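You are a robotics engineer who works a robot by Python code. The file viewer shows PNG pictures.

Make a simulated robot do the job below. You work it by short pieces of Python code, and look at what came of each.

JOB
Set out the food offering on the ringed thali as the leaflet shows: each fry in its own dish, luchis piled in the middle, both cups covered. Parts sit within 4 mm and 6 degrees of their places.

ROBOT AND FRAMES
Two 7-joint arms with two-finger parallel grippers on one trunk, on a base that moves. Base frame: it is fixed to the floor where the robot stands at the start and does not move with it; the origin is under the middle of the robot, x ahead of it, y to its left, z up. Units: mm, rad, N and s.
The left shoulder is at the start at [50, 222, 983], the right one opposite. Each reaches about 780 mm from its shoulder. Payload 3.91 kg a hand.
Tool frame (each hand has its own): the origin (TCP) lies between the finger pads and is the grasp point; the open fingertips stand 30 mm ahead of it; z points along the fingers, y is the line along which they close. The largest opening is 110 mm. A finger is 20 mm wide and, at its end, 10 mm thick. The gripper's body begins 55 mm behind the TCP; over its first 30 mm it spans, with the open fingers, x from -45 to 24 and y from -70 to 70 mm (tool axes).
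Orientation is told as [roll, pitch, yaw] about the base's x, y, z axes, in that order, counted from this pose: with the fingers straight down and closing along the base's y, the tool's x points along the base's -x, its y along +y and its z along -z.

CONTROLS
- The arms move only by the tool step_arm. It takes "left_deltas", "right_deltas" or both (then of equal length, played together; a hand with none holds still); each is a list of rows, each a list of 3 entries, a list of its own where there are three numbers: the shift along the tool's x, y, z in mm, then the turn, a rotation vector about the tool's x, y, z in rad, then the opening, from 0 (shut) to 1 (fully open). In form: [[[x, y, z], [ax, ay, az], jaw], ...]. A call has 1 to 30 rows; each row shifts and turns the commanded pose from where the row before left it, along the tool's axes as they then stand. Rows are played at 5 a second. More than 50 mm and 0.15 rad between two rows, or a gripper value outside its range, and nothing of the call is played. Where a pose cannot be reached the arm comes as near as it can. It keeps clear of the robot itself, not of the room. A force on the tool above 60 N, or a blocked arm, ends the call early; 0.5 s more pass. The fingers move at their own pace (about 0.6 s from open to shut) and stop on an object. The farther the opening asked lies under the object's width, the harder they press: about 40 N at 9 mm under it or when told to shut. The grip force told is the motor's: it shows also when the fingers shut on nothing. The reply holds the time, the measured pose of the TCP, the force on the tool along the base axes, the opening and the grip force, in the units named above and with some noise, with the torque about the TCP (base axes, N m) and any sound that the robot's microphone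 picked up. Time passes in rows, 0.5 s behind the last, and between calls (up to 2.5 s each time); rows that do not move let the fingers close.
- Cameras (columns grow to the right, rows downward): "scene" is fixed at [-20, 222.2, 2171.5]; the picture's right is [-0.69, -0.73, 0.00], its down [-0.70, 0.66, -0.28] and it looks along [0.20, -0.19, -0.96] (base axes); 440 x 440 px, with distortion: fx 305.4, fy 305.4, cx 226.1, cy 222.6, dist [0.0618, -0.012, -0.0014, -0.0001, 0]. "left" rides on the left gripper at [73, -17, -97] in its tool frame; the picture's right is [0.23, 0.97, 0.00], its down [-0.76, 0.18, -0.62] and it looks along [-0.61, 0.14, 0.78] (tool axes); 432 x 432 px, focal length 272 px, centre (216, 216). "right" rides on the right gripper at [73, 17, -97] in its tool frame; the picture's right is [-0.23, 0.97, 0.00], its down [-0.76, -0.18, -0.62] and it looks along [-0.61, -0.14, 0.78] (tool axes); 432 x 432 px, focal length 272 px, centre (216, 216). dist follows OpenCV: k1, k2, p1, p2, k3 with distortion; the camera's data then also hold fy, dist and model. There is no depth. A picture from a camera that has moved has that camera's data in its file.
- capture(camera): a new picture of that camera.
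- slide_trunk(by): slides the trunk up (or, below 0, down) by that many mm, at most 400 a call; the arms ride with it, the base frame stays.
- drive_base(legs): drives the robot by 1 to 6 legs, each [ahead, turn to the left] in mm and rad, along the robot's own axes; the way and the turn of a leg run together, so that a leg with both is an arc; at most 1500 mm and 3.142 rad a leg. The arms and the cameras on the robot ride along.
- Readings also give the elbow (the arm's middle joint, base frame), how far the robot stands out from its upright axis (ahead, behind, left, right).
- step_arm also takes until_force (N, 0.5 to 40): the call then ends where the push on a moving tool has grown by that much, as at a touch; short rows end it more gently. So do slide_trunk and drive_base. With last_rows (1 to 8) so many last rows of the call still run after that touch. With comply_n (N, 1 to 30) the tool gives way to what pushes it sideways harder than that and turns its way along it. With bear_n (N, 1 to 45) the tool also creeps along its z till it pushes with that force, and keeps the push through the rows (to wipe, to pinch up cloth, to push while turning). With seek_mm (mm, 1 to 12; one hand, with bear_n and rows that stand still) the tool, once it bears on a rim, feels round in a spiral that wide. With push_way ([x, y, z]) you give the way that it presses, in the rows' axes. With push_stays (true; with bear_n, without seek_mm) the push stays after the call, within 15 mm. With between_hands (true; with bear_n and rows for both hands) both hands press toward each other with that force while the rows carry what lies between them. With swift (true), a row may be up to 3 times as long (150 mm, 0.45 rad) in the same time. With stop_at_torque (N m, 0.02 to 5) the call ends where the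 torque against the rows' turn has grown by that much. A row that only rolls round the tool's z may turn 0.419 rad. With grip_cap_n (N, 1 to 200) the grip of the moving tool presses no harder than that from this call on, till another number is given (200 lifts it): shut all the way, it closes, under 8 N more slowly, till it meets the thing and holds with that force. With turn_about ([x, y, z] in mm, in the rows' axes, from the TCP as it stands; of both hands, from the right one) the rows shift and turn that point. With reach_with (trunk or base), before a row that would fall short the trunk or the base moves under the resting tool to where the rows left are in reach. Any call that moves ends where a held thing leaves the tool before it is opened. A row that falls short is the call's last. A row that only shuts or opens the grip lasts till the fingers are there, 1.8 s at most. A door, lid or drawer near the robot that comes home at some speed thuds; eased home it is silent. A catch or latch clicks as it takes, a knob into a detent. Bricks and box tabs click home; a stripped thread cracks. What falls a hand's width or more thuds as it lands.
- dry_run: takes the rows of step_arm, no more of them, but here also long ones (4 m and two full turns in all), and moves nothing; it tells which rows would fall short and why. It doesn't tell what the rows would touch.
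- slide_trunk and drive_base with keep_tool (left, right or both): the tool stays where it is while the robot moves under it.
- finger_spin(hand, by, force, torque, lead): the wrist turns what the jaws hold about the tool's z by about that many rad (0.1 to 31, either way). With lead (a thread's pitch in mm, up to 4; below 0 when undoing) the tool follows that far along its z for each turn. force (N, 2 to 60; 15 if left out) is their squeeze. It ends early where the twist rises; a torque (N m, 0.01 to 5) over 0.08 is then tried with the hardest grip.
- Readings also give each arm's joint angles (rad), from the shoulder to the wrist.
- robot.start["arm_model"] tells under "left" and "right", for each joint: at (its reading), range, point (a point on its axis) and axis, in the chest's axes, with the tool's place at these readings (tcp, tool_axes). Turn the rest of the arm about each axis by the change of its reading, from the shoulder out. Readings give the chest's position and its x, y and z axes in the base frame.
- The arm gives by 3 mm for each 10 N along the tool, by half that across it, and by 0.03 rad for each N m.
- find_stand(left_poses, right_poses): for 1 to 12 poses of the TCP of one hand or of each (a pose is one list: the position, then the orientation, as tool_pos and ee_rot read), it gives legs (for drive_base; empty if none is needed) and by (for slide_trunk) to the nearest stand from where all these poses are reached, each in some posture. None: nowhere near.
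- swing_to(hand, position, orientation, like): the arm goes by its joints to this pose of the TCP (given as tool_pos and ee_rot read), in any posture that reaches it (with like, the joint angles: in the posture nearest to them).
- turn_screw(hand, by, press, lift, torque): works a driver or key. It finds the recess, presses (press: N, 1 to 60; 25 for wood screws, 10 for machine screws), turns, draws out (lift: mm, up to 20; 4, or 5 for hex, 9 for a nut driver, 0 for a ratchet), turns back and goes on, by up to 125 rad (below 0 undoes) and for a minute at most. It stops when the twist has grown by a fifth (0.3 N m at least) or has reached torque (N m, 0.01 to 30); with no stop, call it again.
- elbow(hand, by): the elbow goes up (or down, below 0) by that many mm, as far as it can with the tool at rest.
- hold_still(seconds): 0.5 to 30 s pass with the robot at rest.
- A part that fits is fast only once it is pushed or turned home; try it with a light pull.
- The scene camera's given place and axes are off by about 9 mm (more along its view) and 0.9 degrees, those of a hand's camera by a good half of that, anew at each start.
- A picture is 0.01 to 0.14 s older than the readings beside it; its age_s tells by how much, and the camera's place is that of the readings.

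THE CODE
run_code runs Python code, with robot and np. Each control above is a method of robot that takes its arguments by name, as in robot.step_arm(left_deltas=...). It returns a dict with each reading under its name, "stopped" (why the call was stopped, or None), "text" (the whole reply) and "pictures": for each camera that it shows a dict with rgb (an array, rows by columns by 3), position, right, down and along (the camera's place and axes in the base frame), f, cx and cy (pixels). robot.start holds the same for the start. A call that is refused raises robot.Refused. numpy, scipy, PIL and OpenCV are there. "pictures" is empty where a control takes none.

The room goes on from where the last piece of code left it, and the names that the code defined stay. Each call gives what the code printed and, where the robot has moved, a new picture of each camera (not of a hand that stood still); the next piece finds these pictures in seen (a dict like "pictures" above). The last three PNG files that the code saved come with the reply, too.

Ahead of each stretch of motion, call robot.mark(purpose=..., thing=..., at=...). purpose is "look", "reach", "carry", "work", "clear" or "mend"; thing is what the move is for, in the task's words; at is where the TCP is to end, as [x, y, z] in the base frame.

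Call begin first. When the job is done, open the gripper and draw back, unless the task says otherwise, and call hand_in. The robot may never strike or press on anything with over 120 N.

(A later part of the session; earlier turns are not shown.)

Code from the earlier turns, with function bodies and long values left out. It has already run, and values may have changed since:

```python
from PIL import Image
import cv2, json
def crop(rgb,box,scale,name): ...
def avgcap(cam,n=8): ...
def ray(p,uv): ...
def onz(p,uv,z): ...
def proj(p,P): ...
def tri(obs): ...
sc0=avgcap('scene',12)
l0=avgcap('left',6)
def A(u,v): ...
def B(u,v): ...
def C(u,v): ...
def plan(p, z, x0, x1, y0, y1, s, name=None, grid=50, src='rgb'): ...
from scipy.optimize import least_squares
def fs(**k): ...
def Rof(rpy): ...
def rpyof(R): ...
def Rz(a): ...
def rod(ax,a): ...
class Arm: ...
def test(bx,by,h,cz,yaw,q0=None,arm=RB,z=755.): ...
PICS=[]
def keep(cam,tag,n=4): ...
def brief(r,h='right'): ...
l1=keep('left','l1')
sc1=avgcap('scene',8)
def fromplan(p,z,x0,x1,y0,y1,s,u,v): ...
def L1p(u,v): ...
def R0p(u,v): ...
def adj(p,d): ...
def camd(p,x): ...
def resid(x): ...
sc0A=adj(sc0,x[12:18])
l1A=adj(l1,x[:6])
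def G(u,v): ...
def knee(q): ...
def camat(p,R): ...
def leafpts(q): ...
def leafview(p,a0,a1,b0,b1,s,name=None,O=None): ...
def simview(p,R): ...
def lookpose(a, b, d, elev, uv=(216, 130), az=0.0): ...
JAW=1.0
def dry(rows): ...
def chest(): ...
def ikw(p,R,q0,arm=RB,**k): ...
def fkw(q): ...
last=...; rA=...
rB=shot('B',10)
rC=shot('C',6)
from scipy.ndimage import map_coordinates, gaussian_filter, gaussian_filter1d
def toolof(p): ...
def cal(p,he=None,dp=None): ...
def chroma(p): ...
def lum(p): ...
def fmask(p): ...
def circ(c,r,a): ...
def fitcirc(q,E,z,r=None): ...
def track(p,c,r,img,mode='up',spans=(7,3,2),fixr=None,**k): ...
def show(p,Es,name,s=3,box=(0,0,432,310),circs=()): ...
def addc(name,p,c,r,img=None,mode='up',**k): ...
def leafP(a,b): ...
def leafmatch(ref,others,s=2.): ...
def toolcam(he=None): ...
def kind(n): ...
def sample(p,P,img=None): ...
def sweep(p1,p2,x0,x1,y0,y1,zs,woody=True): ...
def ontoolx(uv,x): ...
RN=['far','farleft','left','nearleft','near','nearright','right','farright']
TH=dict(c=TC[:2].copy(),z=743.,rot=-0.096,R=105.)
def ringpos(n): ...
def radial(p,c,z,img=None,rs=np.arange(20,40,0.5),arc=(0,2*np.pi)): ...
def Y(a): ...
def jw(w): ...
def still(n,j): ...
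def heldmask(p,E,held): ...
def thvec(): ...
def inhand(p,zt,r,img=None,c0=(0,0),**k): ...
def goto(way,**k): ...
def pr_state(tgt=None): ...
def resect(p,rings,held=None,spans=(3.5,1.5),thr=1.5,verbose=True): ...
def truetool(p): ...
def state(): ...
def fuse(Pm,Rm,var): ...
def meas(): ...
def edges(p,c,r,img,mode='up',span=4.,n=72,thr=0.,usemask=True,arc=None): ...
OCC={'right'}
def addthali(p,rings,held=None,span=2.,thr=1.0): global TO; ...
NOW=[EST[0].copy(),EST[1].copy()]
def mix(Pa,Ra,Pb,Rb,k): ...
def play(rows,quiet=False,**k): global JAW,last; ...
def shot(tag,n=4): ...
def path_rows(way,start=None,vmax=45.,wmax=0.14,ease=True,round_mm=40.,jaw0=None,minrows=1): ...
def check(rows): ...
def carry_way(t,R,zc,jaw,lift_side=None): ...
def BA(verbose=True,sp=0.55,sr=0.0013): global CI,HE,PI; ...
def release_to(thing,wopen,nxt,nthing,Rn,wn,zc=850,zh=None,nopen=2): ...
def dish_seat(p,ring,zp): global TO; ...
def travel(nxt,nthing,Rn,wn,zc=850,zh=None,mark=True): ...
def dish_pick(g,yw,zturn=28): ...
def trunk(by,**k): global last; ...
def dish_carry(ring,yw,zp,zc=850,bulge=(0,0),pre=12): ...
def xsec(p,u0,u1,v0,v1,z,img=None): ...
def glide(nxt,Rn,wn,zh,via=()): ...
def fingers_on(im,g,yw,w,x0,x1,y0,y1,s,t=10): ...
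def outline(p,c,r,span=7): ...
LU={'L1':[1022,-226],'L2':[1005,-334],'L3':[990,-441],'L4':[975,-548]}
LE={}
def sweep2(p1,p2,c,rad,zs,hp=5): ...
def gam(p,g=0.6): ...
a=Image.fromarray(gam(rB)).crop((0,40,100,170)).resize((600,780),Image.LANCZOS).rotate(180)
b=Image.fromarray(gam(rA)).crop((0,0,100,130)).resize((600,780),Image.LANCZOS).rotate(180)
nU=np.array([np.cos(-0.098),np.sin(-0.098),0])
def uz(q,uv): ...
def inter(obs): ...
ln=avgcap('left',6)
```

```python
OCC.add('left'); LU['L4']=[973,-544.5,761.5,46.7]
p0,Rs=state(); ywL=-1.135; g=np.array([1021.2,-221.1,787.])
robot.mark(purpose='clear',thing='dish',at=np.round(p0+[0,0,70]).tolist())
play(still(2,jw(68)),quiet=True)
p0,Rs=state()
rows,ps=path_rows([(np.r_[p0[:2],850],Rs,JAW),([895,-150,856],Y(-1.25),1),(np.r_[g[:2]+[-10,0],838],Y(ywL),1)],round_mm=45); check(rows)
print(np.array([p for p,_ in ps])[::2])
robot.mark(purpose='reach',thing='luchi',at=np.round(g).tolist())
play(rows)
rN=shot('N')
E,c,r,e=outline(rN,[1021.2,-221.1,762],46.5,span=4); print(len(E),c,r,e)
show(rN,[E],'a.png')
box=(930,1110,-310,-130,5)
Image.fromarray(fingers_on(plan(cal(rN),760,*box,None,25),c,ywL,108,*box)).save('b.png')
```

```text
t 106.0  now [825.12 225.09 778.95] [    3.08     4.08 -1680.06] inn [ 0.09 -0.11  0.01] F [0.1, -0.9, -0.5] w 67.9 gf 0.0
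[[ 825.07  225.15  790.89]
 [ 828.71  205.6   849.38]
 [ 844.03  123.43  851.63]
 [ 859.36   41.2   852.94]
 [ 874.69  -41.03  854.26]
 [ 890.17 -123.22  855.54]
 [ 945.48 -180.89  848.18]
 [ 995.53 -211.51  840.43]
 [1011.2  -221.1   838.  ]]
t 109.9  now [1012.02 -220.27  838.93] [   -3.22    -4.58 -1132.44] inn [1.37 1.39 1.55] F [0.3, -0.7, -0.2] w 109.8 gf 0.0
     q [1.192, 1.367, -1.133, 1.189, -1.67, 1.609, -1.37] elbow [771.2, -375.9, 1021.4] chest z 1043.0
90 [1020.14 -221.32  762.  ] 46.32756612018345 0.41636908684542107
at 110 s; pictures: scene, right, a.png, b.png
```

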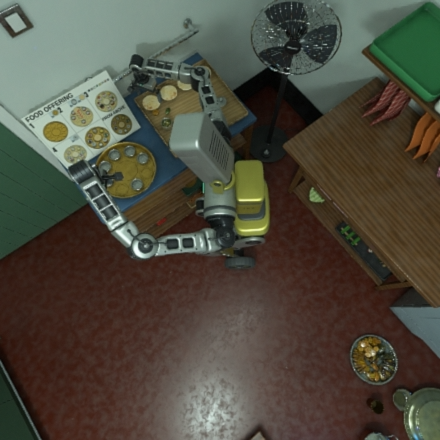

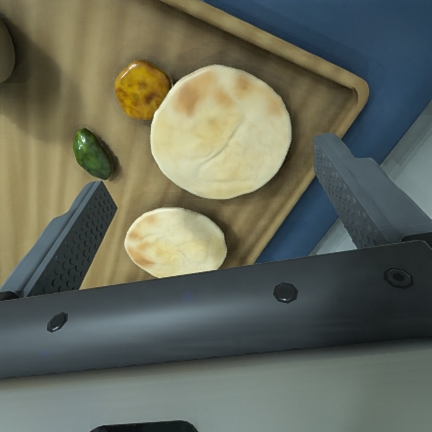

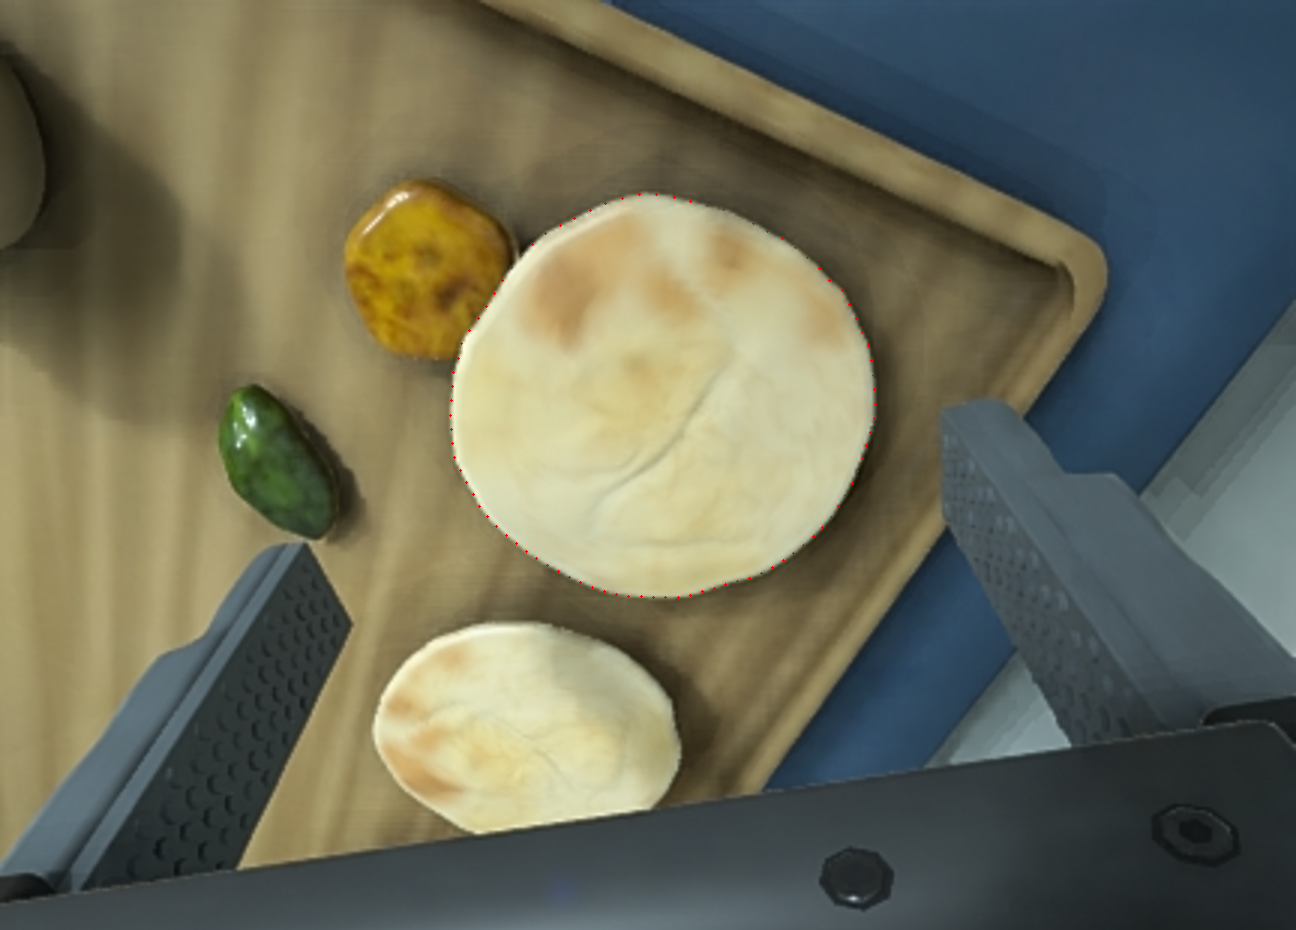

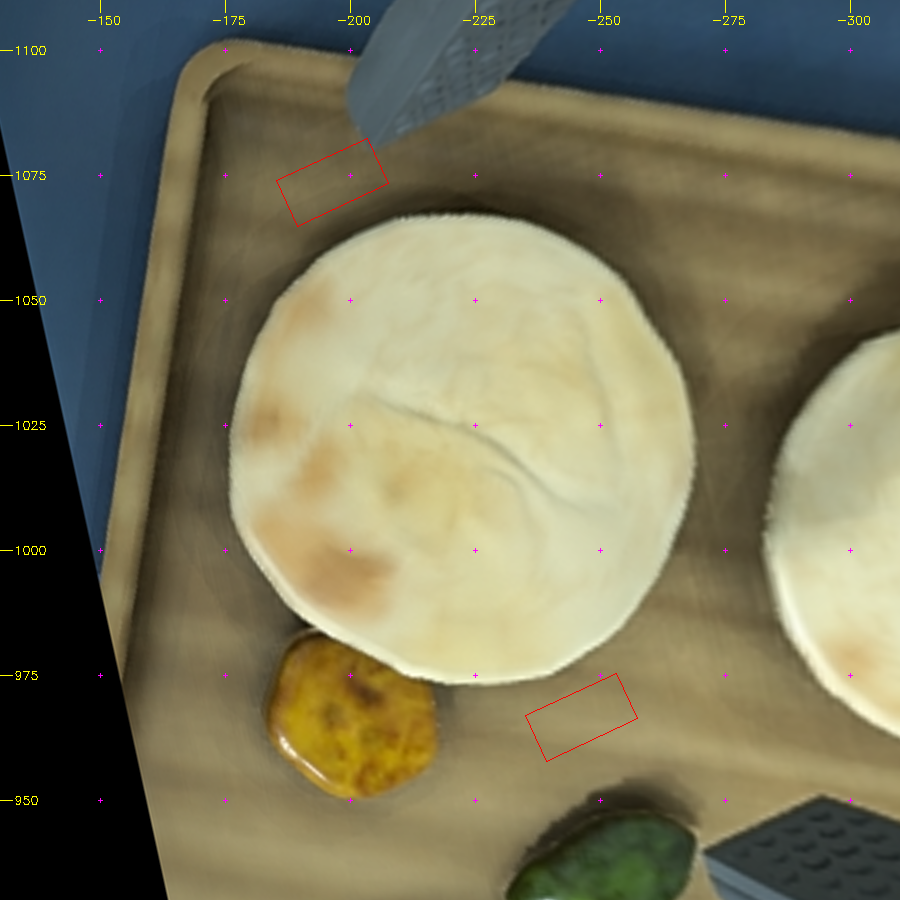

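```python
LE['L1'].append((rN,E))
g=np.array([1020.2,-221.3,787.])
rows,_=path_rows([(g+[0,0,22],Y(ywL),jw(106)),(g,Y(ywL),jw(106))],vmax=26,round_mm=14); check(rows); play(rows)
rO=shot('O')
E,c,r,e=outline(rO,[1020.2,-221.3,762],46.3,span=4); print(len(E),c,r,e)
LE['L1'].append((rO,E))
def f(x): return np.concatenate([np.linalg.norm(onz(cal(p),E,x[2])[:,:2]-x[:2],axis=1)-x[3] for p,E in LE['L1']])
s=least_squares(f,[1020,-221,762,46],loss='soft_l1',f_scale=0.5); print(s.x)
print([((dx,dy),sweep2(rN,rO,c[:2]+[dx,dy],13,np.arange(755,775,0.5))) for dx,dy in((0,0),(-20,20),(0,25),(20,20))])
show(rO,[E],'a.png')
```

```text
t 111.1  now [1020.8  -220.62  787.62] [   -4.14     0.53 -1134.21] inn [0.99 1.14 1.03] F [-1.0, -0.5, -0.2] w 106.9 gf 0.0
     q [1.096, 1.316, -1.162, 1.094, -1.648, 1.478, -1.415] elbow [774.8, -362.2, 1004.8] chest z 1043.0
80 [1020.46 -221.69  762.  ] 46.6753664341982 0.3137326841274479
[1020.17 -220.69  763.68   46.14]
[((0, 0), (np.float64(766.0), np.float64(0.99))), ((-20, 20), (np.float64(765.0), np.float64(0.99))), ((0, 25), (np.float64(764.0), np.float64(1.0))), ((20, 20), (np.float64(764.5), np.float64(0.98)))]
at 111 s; pictures: scene, right, a.png
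```

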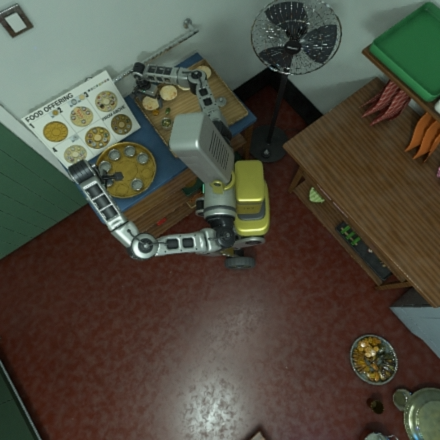

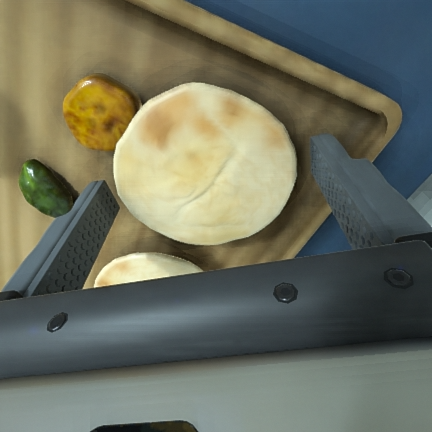

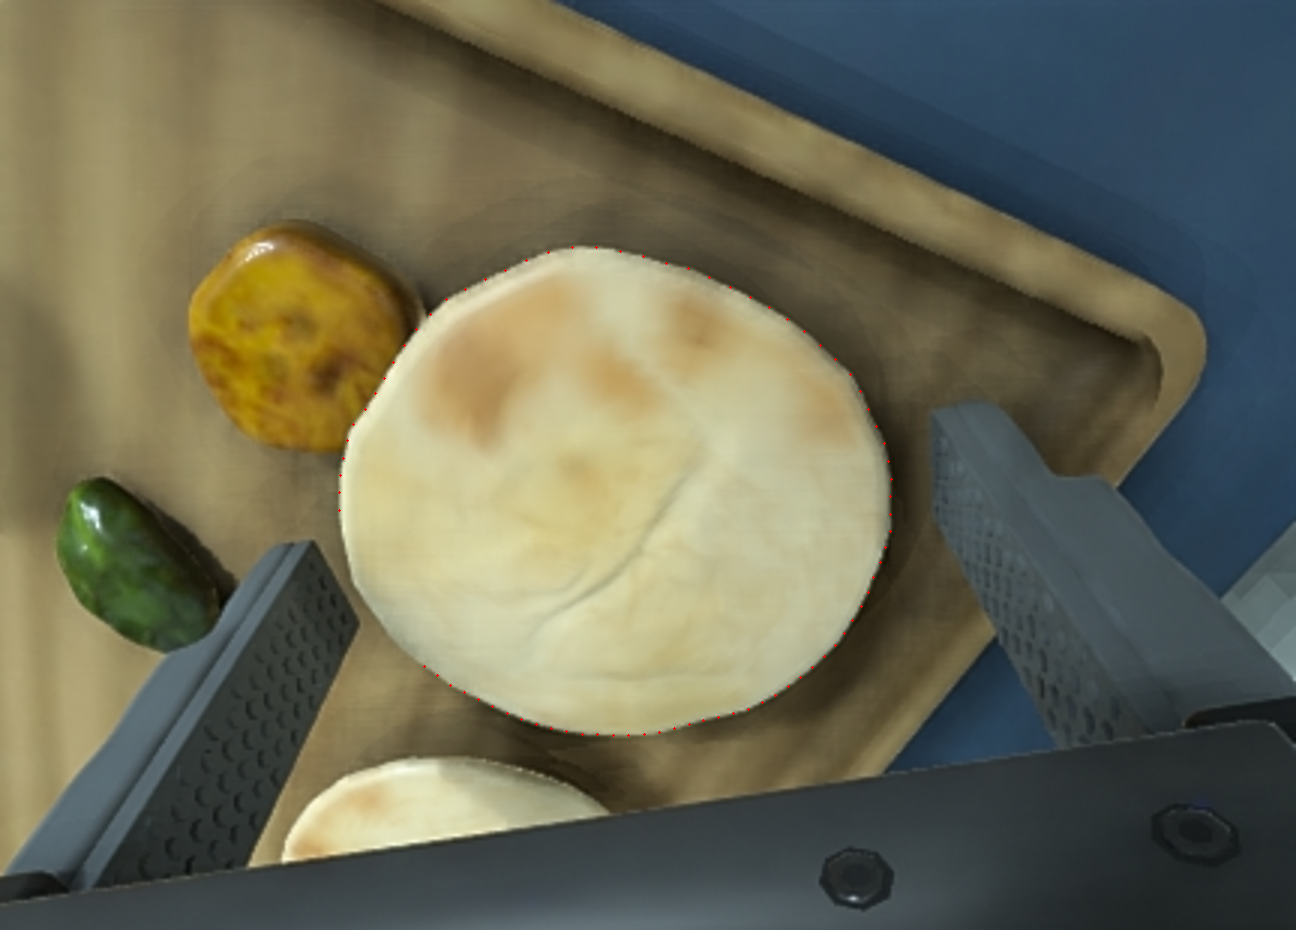

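```python
play(still(2,jw(82)),grip_cap_n=8)
zp=NOW[0][2]
rP=shot('P'); E,c,r,e=outline(rP,[1020.2,-221.3,762.5],46.3,span=3); print(len(E),c,r,e)
show(rP,[E],'a.png')
```

```text
t 112.7  now [1020.9  -220.44  787.72] [   -4.8      0.63 -1134.1 ] inn [0.75 0.96 0.77] F [-0.2, -0.5, -0.2] w 93.8 gf 9.7
     q [1.096, 1.316, -1.162, 1.094, -1.648, 1.478, -1.415] elbow [774.8, -362.2, 1004.8] chest z 1043.0
69 [1021.62 -221.01  762.5 ] 46.53601842294369 0.29589393267601594
at 113 s; pictures: scene, right, a.png
```

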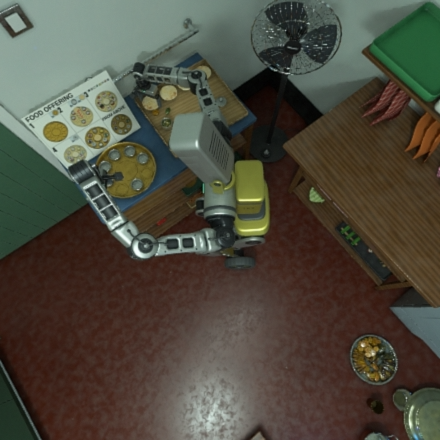

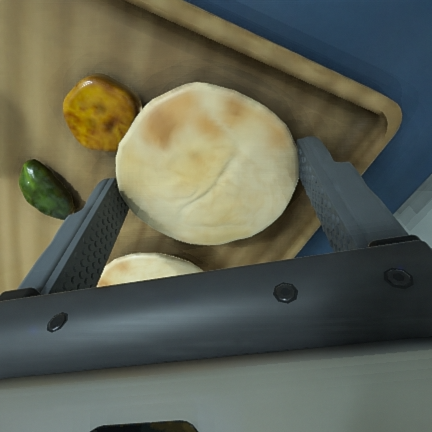

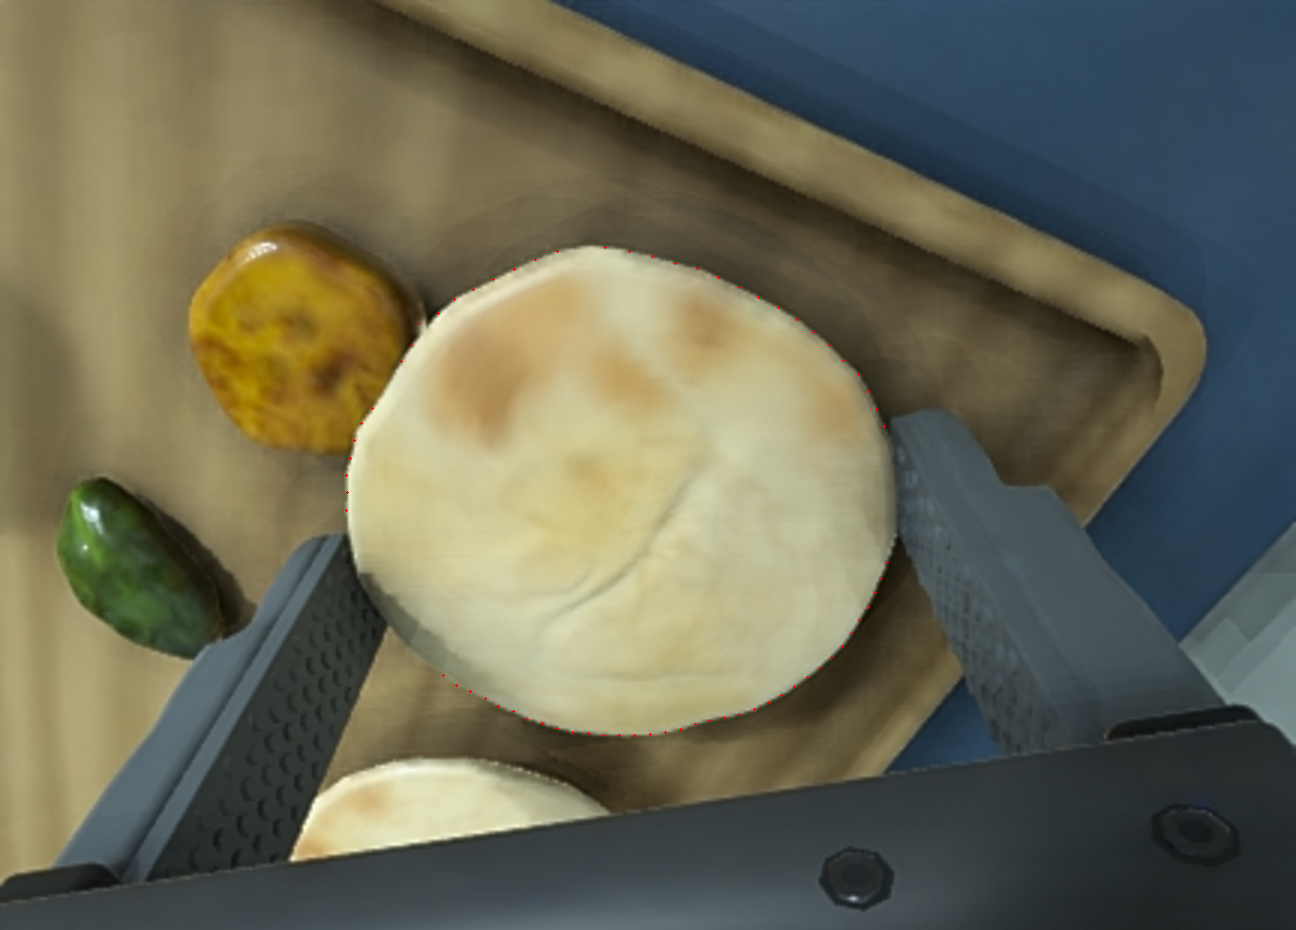

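```python
def luchi_carry(yw,zseat,via=((895,-150),)):
    p0,Rs=state(); t=np.r_[TH['c'],zseat]
    robot.mark(purpose='carry',thing='luchi',at=np.round(t).tolist())
    w=[(p0+[0,0,26],Rs,JAW),(np.r_[p0[:2]+[-35,0],842],Rs,JAW)]+[(np.r_[v,852],mix(p0,Rs,p0,Y(yw),0.5)[1],JAW) for v in via]+[(np.r_[t[:2],846],Y(yw),JAW),(t+[0,0,14],Y(yw),JAW)]
    rows,ps=path_rows(w,round_mm=32,vmax=42); check(rows); play(rows)
    p=shot('luchi_pre'); Es=resect(p,RN+['ctr'],held=(48,20,30))
    return p,Es
def luchi_inhand(p,zt):
    return inhand(p,zt,46.4,img=p['rgbf'][...,2]/(p['rgbf'][...,0]+20),mode='down',spans=(5,3),thr=0.01,n=90)
print(inhand(rP,zp-762.8,46.4,img=np.log(lum(rP)+10),mode='down',spans=(5,3),thr=0.03,n=90))
zt=zp-762.8
pp,Es=luchi_carry(ywL,774)
c,r,e,n=luchi_inhand(pp,zt); P,R=truetool(pp); print(c,r,e,n,'luchi-ctr',P+R@c-ringpos('ctr'))
show(pp,Es,'a.png',circs=[(P+R@c,r)])
```

```text
(array([-0.7 ,  0.73, 24.92]), np.float64(46.398874902351004), np.float64(0.3091693610070152), 70)
t 116.4  now [813.74 121.28 787.91] [   -1.23    -1.12 -1133.55] inn [ 0.35 -0.58 -0.15] F [0.4, 0.2, 0.8] w 93.9 gf 9.9
     q [1.253, 0.628, -1.276, 1.379, -1.84, 1.623, -0.468] elbow [788.1, -166.1, 969.9] chest z 1041.9
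   resect luchi_pre [('farleft', 'out', 19), ('nearleft', 'out', 8), ('near', 'out', 15), ('nearright', 'in', 7), ('nearright', 'out', 11), ('right', 'out', 13), ('farright', 'out', 21), ('ctr', 'c', 29)] dp [-0.7  -0.24 -0.26] [-1.19 -1.14  1.76] cost 15.4
[-0.68  0.57 24.92] 46.41000616098914 0.2646505874721612 69 luchi-ctr [ 0.57 -1.12 18.15]
at 116 s; pictures: scene, right, a.png
```

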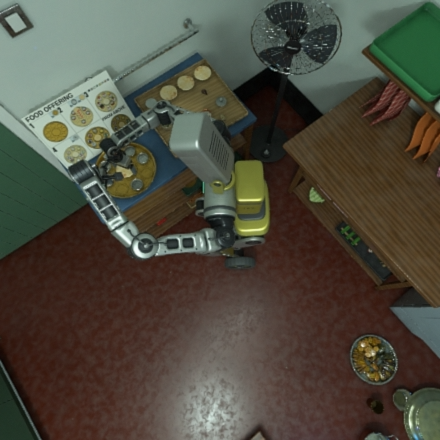

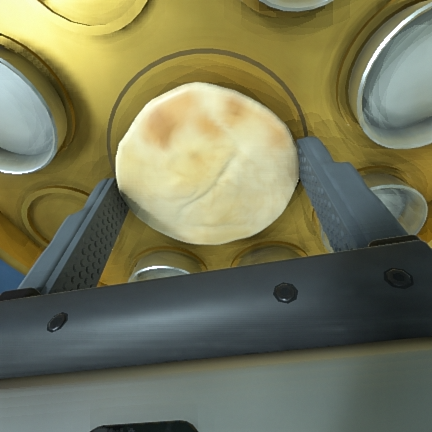

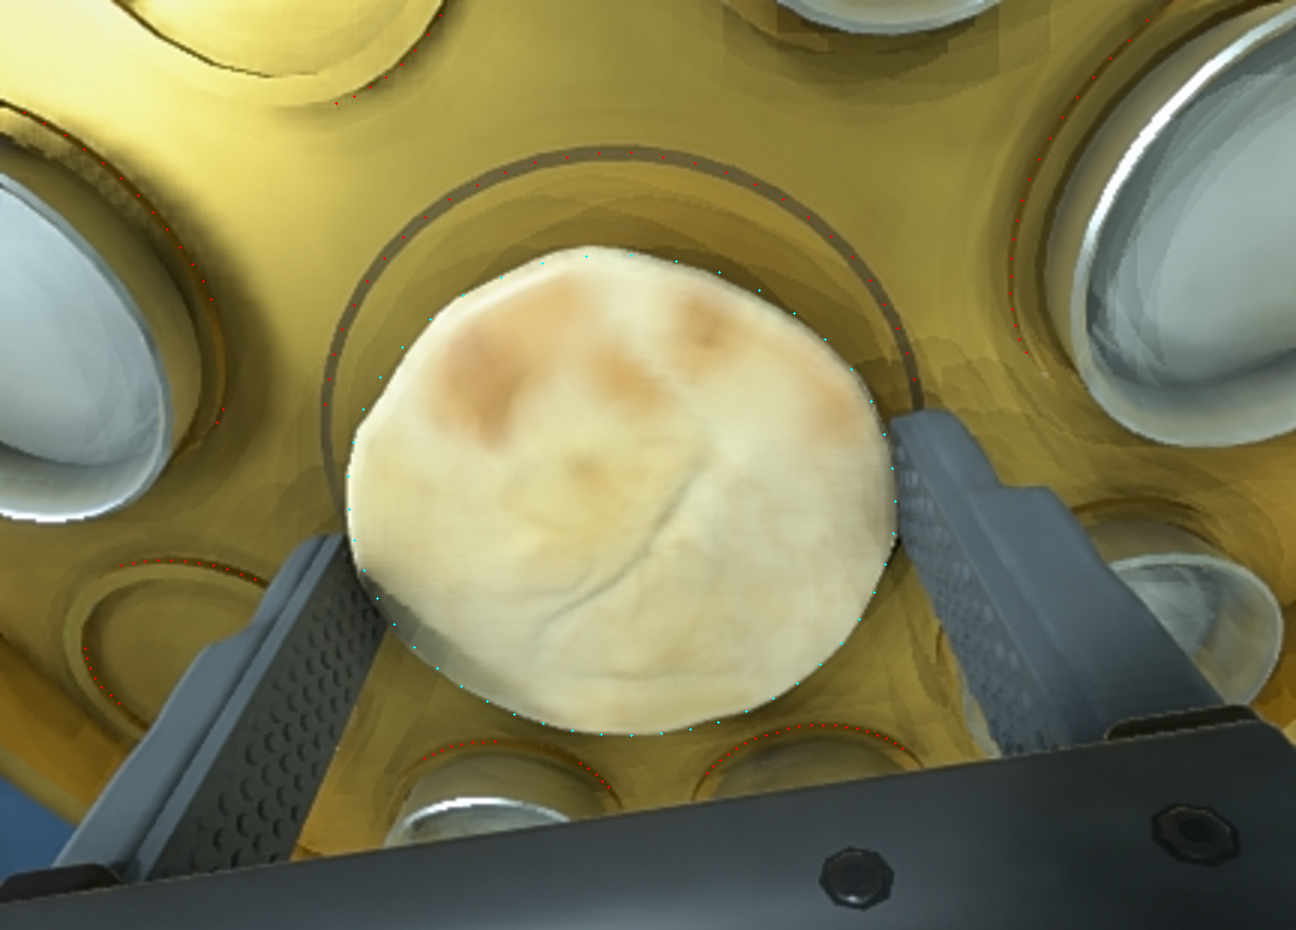

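```python
def lower_to(p,c,target_xy,z_end,step=4.0,force=2.5,slow=1.5,zslow=4.):
    P,R=truetool(p); d=(P+R@c)[:2]-np.array(target_xy); print('   off',d); assert np.linalg.norm(d)<7
    p0,Rs=state(); dz=P[2]-z_end
    pa=p0-np.r_[d,(dz-zslow)*0.7]; pb=p0-np.r_[d,dz-zslow]; pc=p0-np.r_[d,dz]
    r1_,_=path_rows([(pa,Rs,JAW),(pb,Rs,JAW)],vmax=step,ease=False,round_mm=0)
    r2_,_=path_rows([(pc,Rs,JAW)],start=(pb,Rs),vmax=slow,ease=False)
    play(r1_+r2_,until_force=force,quiet=True)
lower_to(pp,np.array([-0.68,0.0,zt]),TH['c'],772.0)
p=shot('luchi1_seat'); Es=resect(p,RN+['ctr'],held=(48,20,30)); c,r,e,n=luchi_inhand(p,zt); P,R=truetool(p); print(P,c,r,'luchi-ctr',P+R@c-ringpos('ctr'))
```

```text
off [ 0.06 -1.36]
t 118.1 STOPPED: stopped in row 6 (right hand): the force on the tool changed by as much as was asked; the commanded pose now lies on the row's line, as far along as the tool got now [813.3  122.87 774.95] [   -2.23    -0.52 -1131.75] inn [-0.26  0.02  2.74] F [0.8, -1.2, 0.1] w 93.8 gf 9.0
    ["stopped in row 6 (right hand): the force on the tool changed by as much as was asked; the commanded pose now lies on the row's line, as far along as the tool got"]
   resect luchi1_seat [('farleft', 'out', 20), ('nearleft', 'out', 8), ('near', 'out', 12), ('nearright', 'in', 6), ('nearright', 'out', 9), ('right', 'out', 14), ('ctr', 'c', 33)] dp [-0.44  0.03  0.04] [-0.93 -3.95  0.49] cost 17.2
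[813.28 122.82 775.12] [-0.67  0.56 24.92] 46.3657088162611 luchi-ctr [0.6  0.76 5.51]
at 118 s; pictures: scene, right
```

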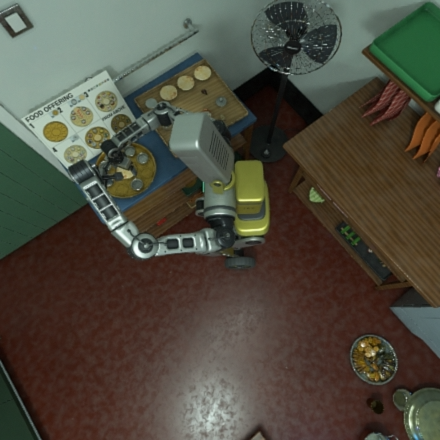

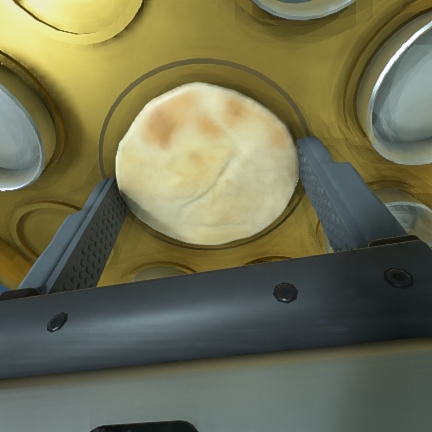

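```python
p0,Rs=state()
robot.mark(purpose='clear',thing='luchi',at=np.round(p0+[0,0,70]).tolist())
play(still(2,jw(103)),quiet=True)
pQ=shot('luchi1_open'); Es=resect(pQ,RN+['ctr'],held=(48,20,30),verbose=False)
def lmeas(p,z):
    return track(p,np.r_[TH['c'],z],46.4,p['rgbf'][...,2]/(p['rgbf'][...,0]+20),'down',spans=(5,3),thr=0.01,n=90)
for z in(750.2,749,748,747): E,c,r,e=lmeas(pQ,z); print(z,c-ringpos('ctr'),r,len(E))
show(pQ,[E],'a.png')
OCC.add('ctr')
def luchi_next(g,yw,via=((895,-170),)):
    p0,Rs=state()
    rows,ps=path_rows([(np.r_[p0[:2],max(846,p0[2]+50)],Rs,JAW)]+[(np.r_[v,852],mix(p0,Rs,p0,Y(yw),0.6)[1],jw(106)) for v in via]+[(np.r_[g[:2]+[-8,0],834],Y(yw),jw(106))],round_mm=45); check(rows)
    robot.mark(purpose='reach',thing='luchi',at=np.round(g).tolist()); play(rows)
    p=shot('Lhover'); E,c,r,e=outline(p,[g[0],g[1],762.5],46.4,span=4); print('   luchi',len(E),c,r,e)
    box=(g[0]-90,g[0]+90,g[1]-90,g[1]+90,4.5)
    Image.fromarray(fingers_on(plan(cal(p),760,*box,None,25),c,yw,106,*box)).save('b.png'); return p,c
pH,cL=luchi_next(np.array([1005.3,-329.5,788.5]),ywL)
```

```text
t 118.8  now [813.29 122.91 774.94] [   -2.18    -0.5  -1131.68] inn [-0.03  0.06 -0.  ] F [-0.2, -0.1, -0.5] w 102.6 gf 0.0
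750.2 [0.12 2.42 5.51] 45.271209321550444 76
749 [0.21 1.73 4.31] 45.7350101617509 77
748 [0.29 1.13 3.31] 46.105408566708164 77
747 [0.37 0.54 2.31] 46.48237506661806 77
t 122.4  now [ 996.65 -329.3   834.57] [    0.82     2.35 -1135.89] inn [-1.09  0.34  0.95] F [0.2, -1.0, -0.2] w 105.9 gf 0.0
     q [1.045, 1.637, -1.154, 1.241, -1.501, 1.478, -1.562] elbow [733.1, -434.3, 1050.0] chest z 1041.9
   luchi 90 [1004.   -328.24  762.5 ] 46.0803163743913 0.4657717603664935
at 122 s; pictures: scene, right, a.png, b.png
```

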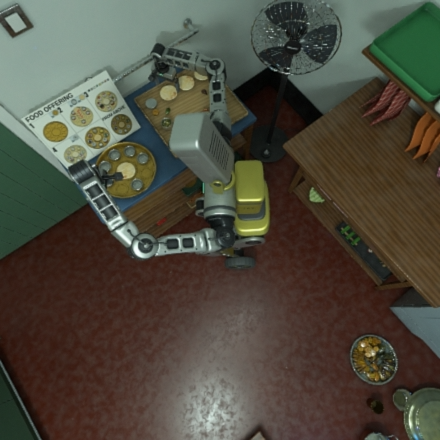

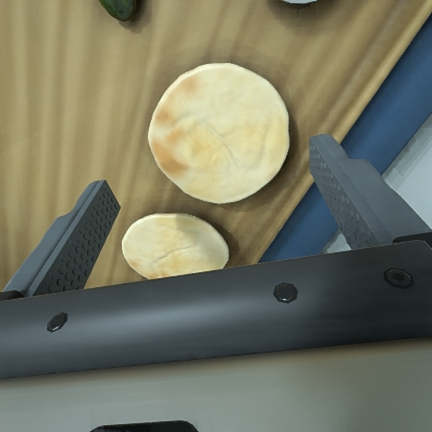

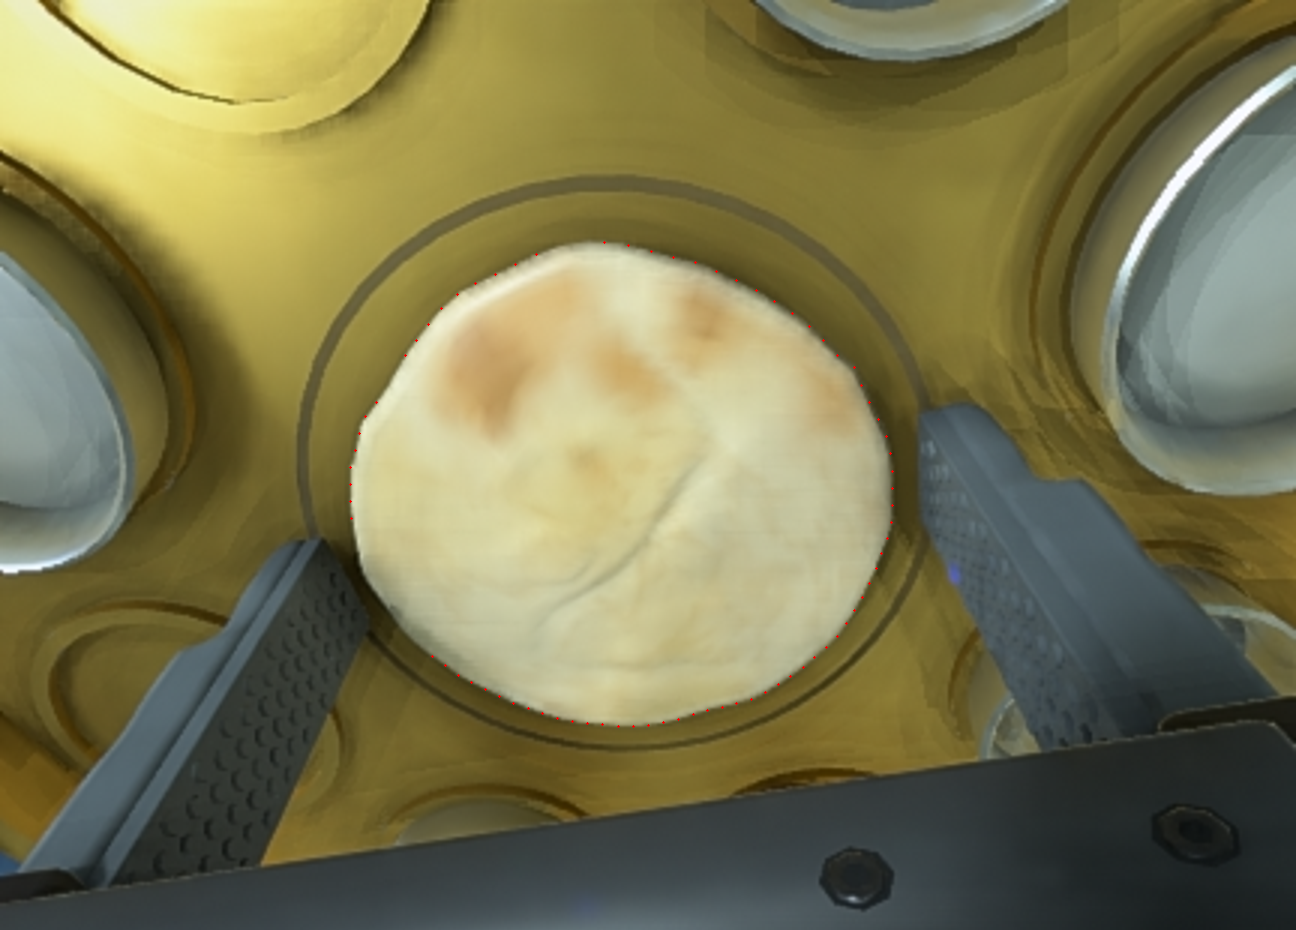

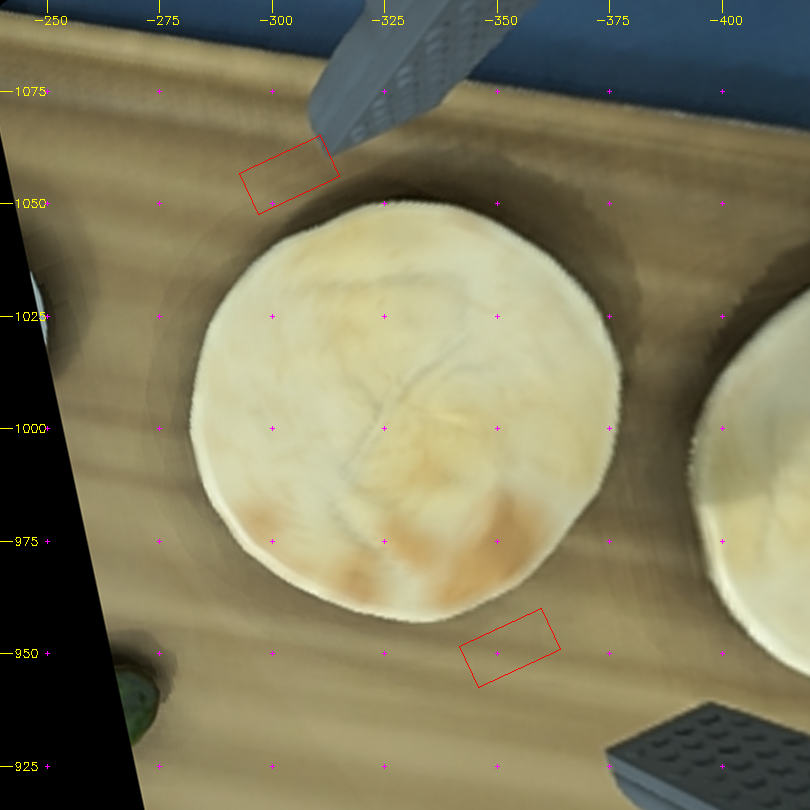

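```python
def luchi_pick(c,yw,z=788.8):
    g=np.r_[c[:2],z]
    rows,_=path_rows([(g+[0,0,20],Y(yw),jw(105)),(g,Y(yw),jw(105))],vmax=26,round_mm=14); check(rows)
    play(rows+still(3,jw(82)),grip_cap_n=8,quiet=True)
    assert 88<last['right_width']<97 and not last['stopped']
    p=shot('Lgrip'); zt=NOW[0][2]-762.6
    print('   in hand',inhand(p,zt,46.4,img=np.log(lum(p)+10),mode='down',spans=(5,3),thr=0.03,n=90)); return zt
def luchi_inhand2(p,zt,ref):
    pass
zt=luchi_pick([1004.3,-328.6],ywL)
pg=PICS[-1]
pp,Es=luchi_carry(ywL,781.3,via=((890,-175),))
c,r,e,n=inhand(pg,zt,46.4,img=np.log(lum(pg)+10),mode='down',spans=(5,3),thr=0.03,n=90); P,R=truetool(pp); print(c,r,e,n,'luchi-ctr',P+R@c-ringpos('ctr'))
def same_in_hand(p1,p2,box=(150,110,260,220)):
    a,b=[np.log(p['rgbf'][box[1]:box[3],box[0]:box[2],2]+5) for p in(p1,p2)]; a,b=[(gaussian_filter(i,1)-gaussian_filter(i,8)).astype(np.float32) for i in(a,b)]
    cc=cv2.matchTemplate(b,a[12:-12,12:-12],cv2.TM_CCOEFF_NORMED); j,i=np.unravel_index(cc.argmax(),cc.shape); return (i-12,j-12,round(float(cc.max()),2))
print('shift in hand px',same_in_hand(pg,pp))
show(pp,Es,'a.png',circs=[(P+R@c,r)])
```

```text
t 125.2  now [1004.4  -328.51  788.77] [    0.84     1.34 -1136.13] inn [ 0.17  0.14 -0.04] F [0.9, -0.6, 0.0] w 89.9 gf 7.9
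   in hand (array([ 0.4 ,  0.24, 26.17]), np.float64(46.557520867302266), np.float64(0.5077817002945224), 69)
t 129.2  now [813.59 121.92 794.71] [    0.85     0.99 -1135.68] inn [ 0.11  0.48 -0.98] F [-0.4, 0.2, -0.3] w 89.9 gf 8.4
     q [1.239, 0.628, -1.236, 1.388, -1.859, 1.649, -0.466] elbow [784.9, -162.6, 967.7] chest z 1042.6
   resect luchi_pre [('farleft', 'out', 19), ('nearleft', 'out', 8), ('near', 'out', 17), ('nearright', 'in', 8), ('nearright', 'out', 10), ('ctr', 'c', 28)] dp [ 0.16 -0.98 -0.22] [ 0.25 -1.38 -1.22] cost 10.3
[ 0.4   0.24 26.17] 46.557520867302266 0.5077817002945224 69 luchi-ctr [ 0.36 -0.18 23.63]
shift in hand px (np.int64(0), np.int64(0), 0.98)
at 129 s; pictures: scene, right, a.png
```

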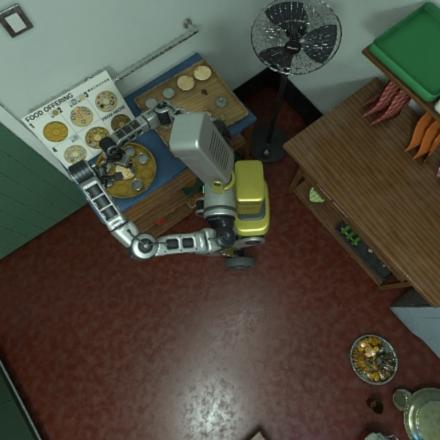

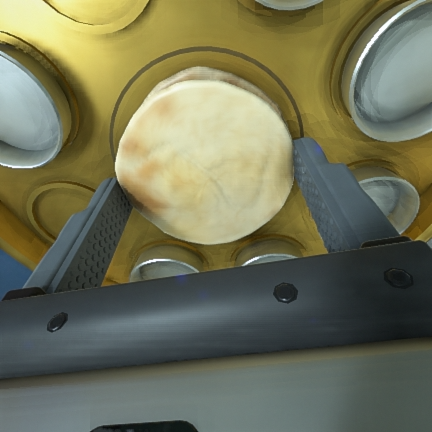

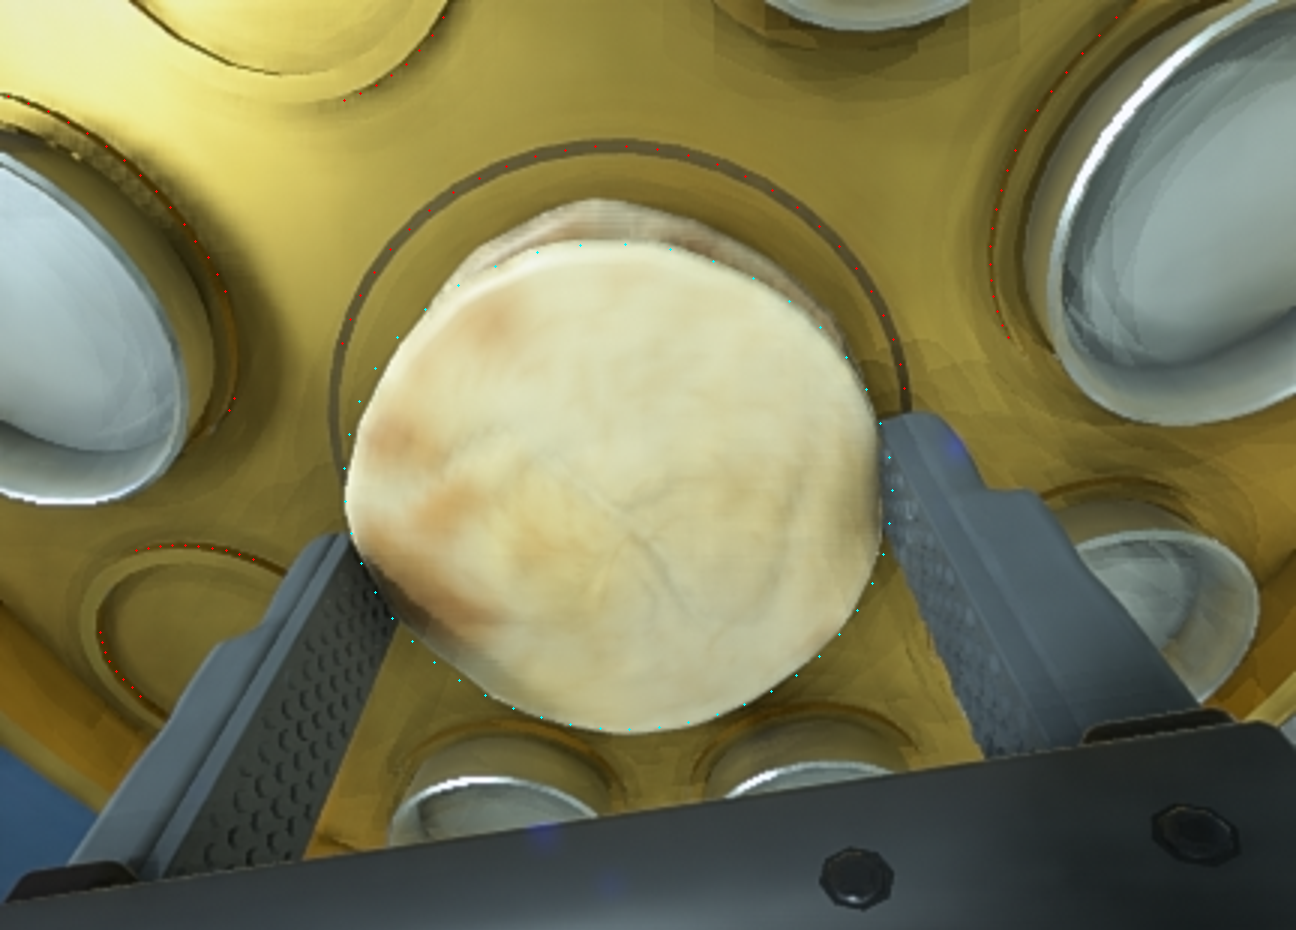

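```python
def luchi_put(pp,c,zend):
    lower_to(pp,c,TH['c'],zend,zslow=3.)
    p0,Rs=state(); robot.mark(purpose='clear',thing='luchi',at=np.round(p0+[0,0,60]).tolist())
    play(still(2,jw(102)),quiet=True)
    p=shot('luchi_open'); Es=resect(p,RN+['ctr'],held=(48,20,30),verbose=False); P,R=truetool(p); print('   tool',P)
    return p
pQ=luchi_put(pp,c*[1,0.5,1],781.2)
for z in(755,754,753,752): E,c2,r,e=lmeas(pQ,z); print(z,c2-ringpos('ctr'),r,len(E))
show(pQ,[E],'a.png')
pH,cL=luchi_next(np.array([988.9,-438.5,788.5]),ywL,via=((885,-190),))
```

```text
off [ 0.25 -0.23]
t 130.7  now [813.06 121.45 781.77] [    1.16     1.35 -1135.98] inn [-0.41 -0.87  0.02] F [0.3, -0.3, -0.2] w 89.9 gf 8.0
t 131.4  now [812.99 121.36 781.72] [    1.26     1.49 -1136.11] inn [-0.36 -0.66 -0.08] F [-0.8, 0.2, 0.1] w 101.5 gf 0.1
   tool [812.91 121.5  781.59]
755 [ 0.21  1.23 10.31] 46.444888961366104 73
754 [0.36 0.63 9.31] 46.83830978398124 71
753 [0.38 0.08 8.31] 47.18655143350289 72
752 [ 0.44 -0.5   7.31] 47.588760019217126 72
t 135.3  now [ 980.18 -438.58  834.8 ] [    1.66     0.8  -1135.53] inn [-1.19 -0.14  1.34] F [0.4, 0.3, 0.5] w 107.6 gf 0.0
     q [1.096, 1.805, -1.347, 1.136, -1.37, 1.398, -1.845] elbow [697.1, -464.2, 1069.1] chest z 1042.3
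   luchi 90 [ 987.65 -437.24  762.5 ] 46.2613772572862 0.47809318069414175
at 135 s; pictures: scene, right, a.png, b.png
```

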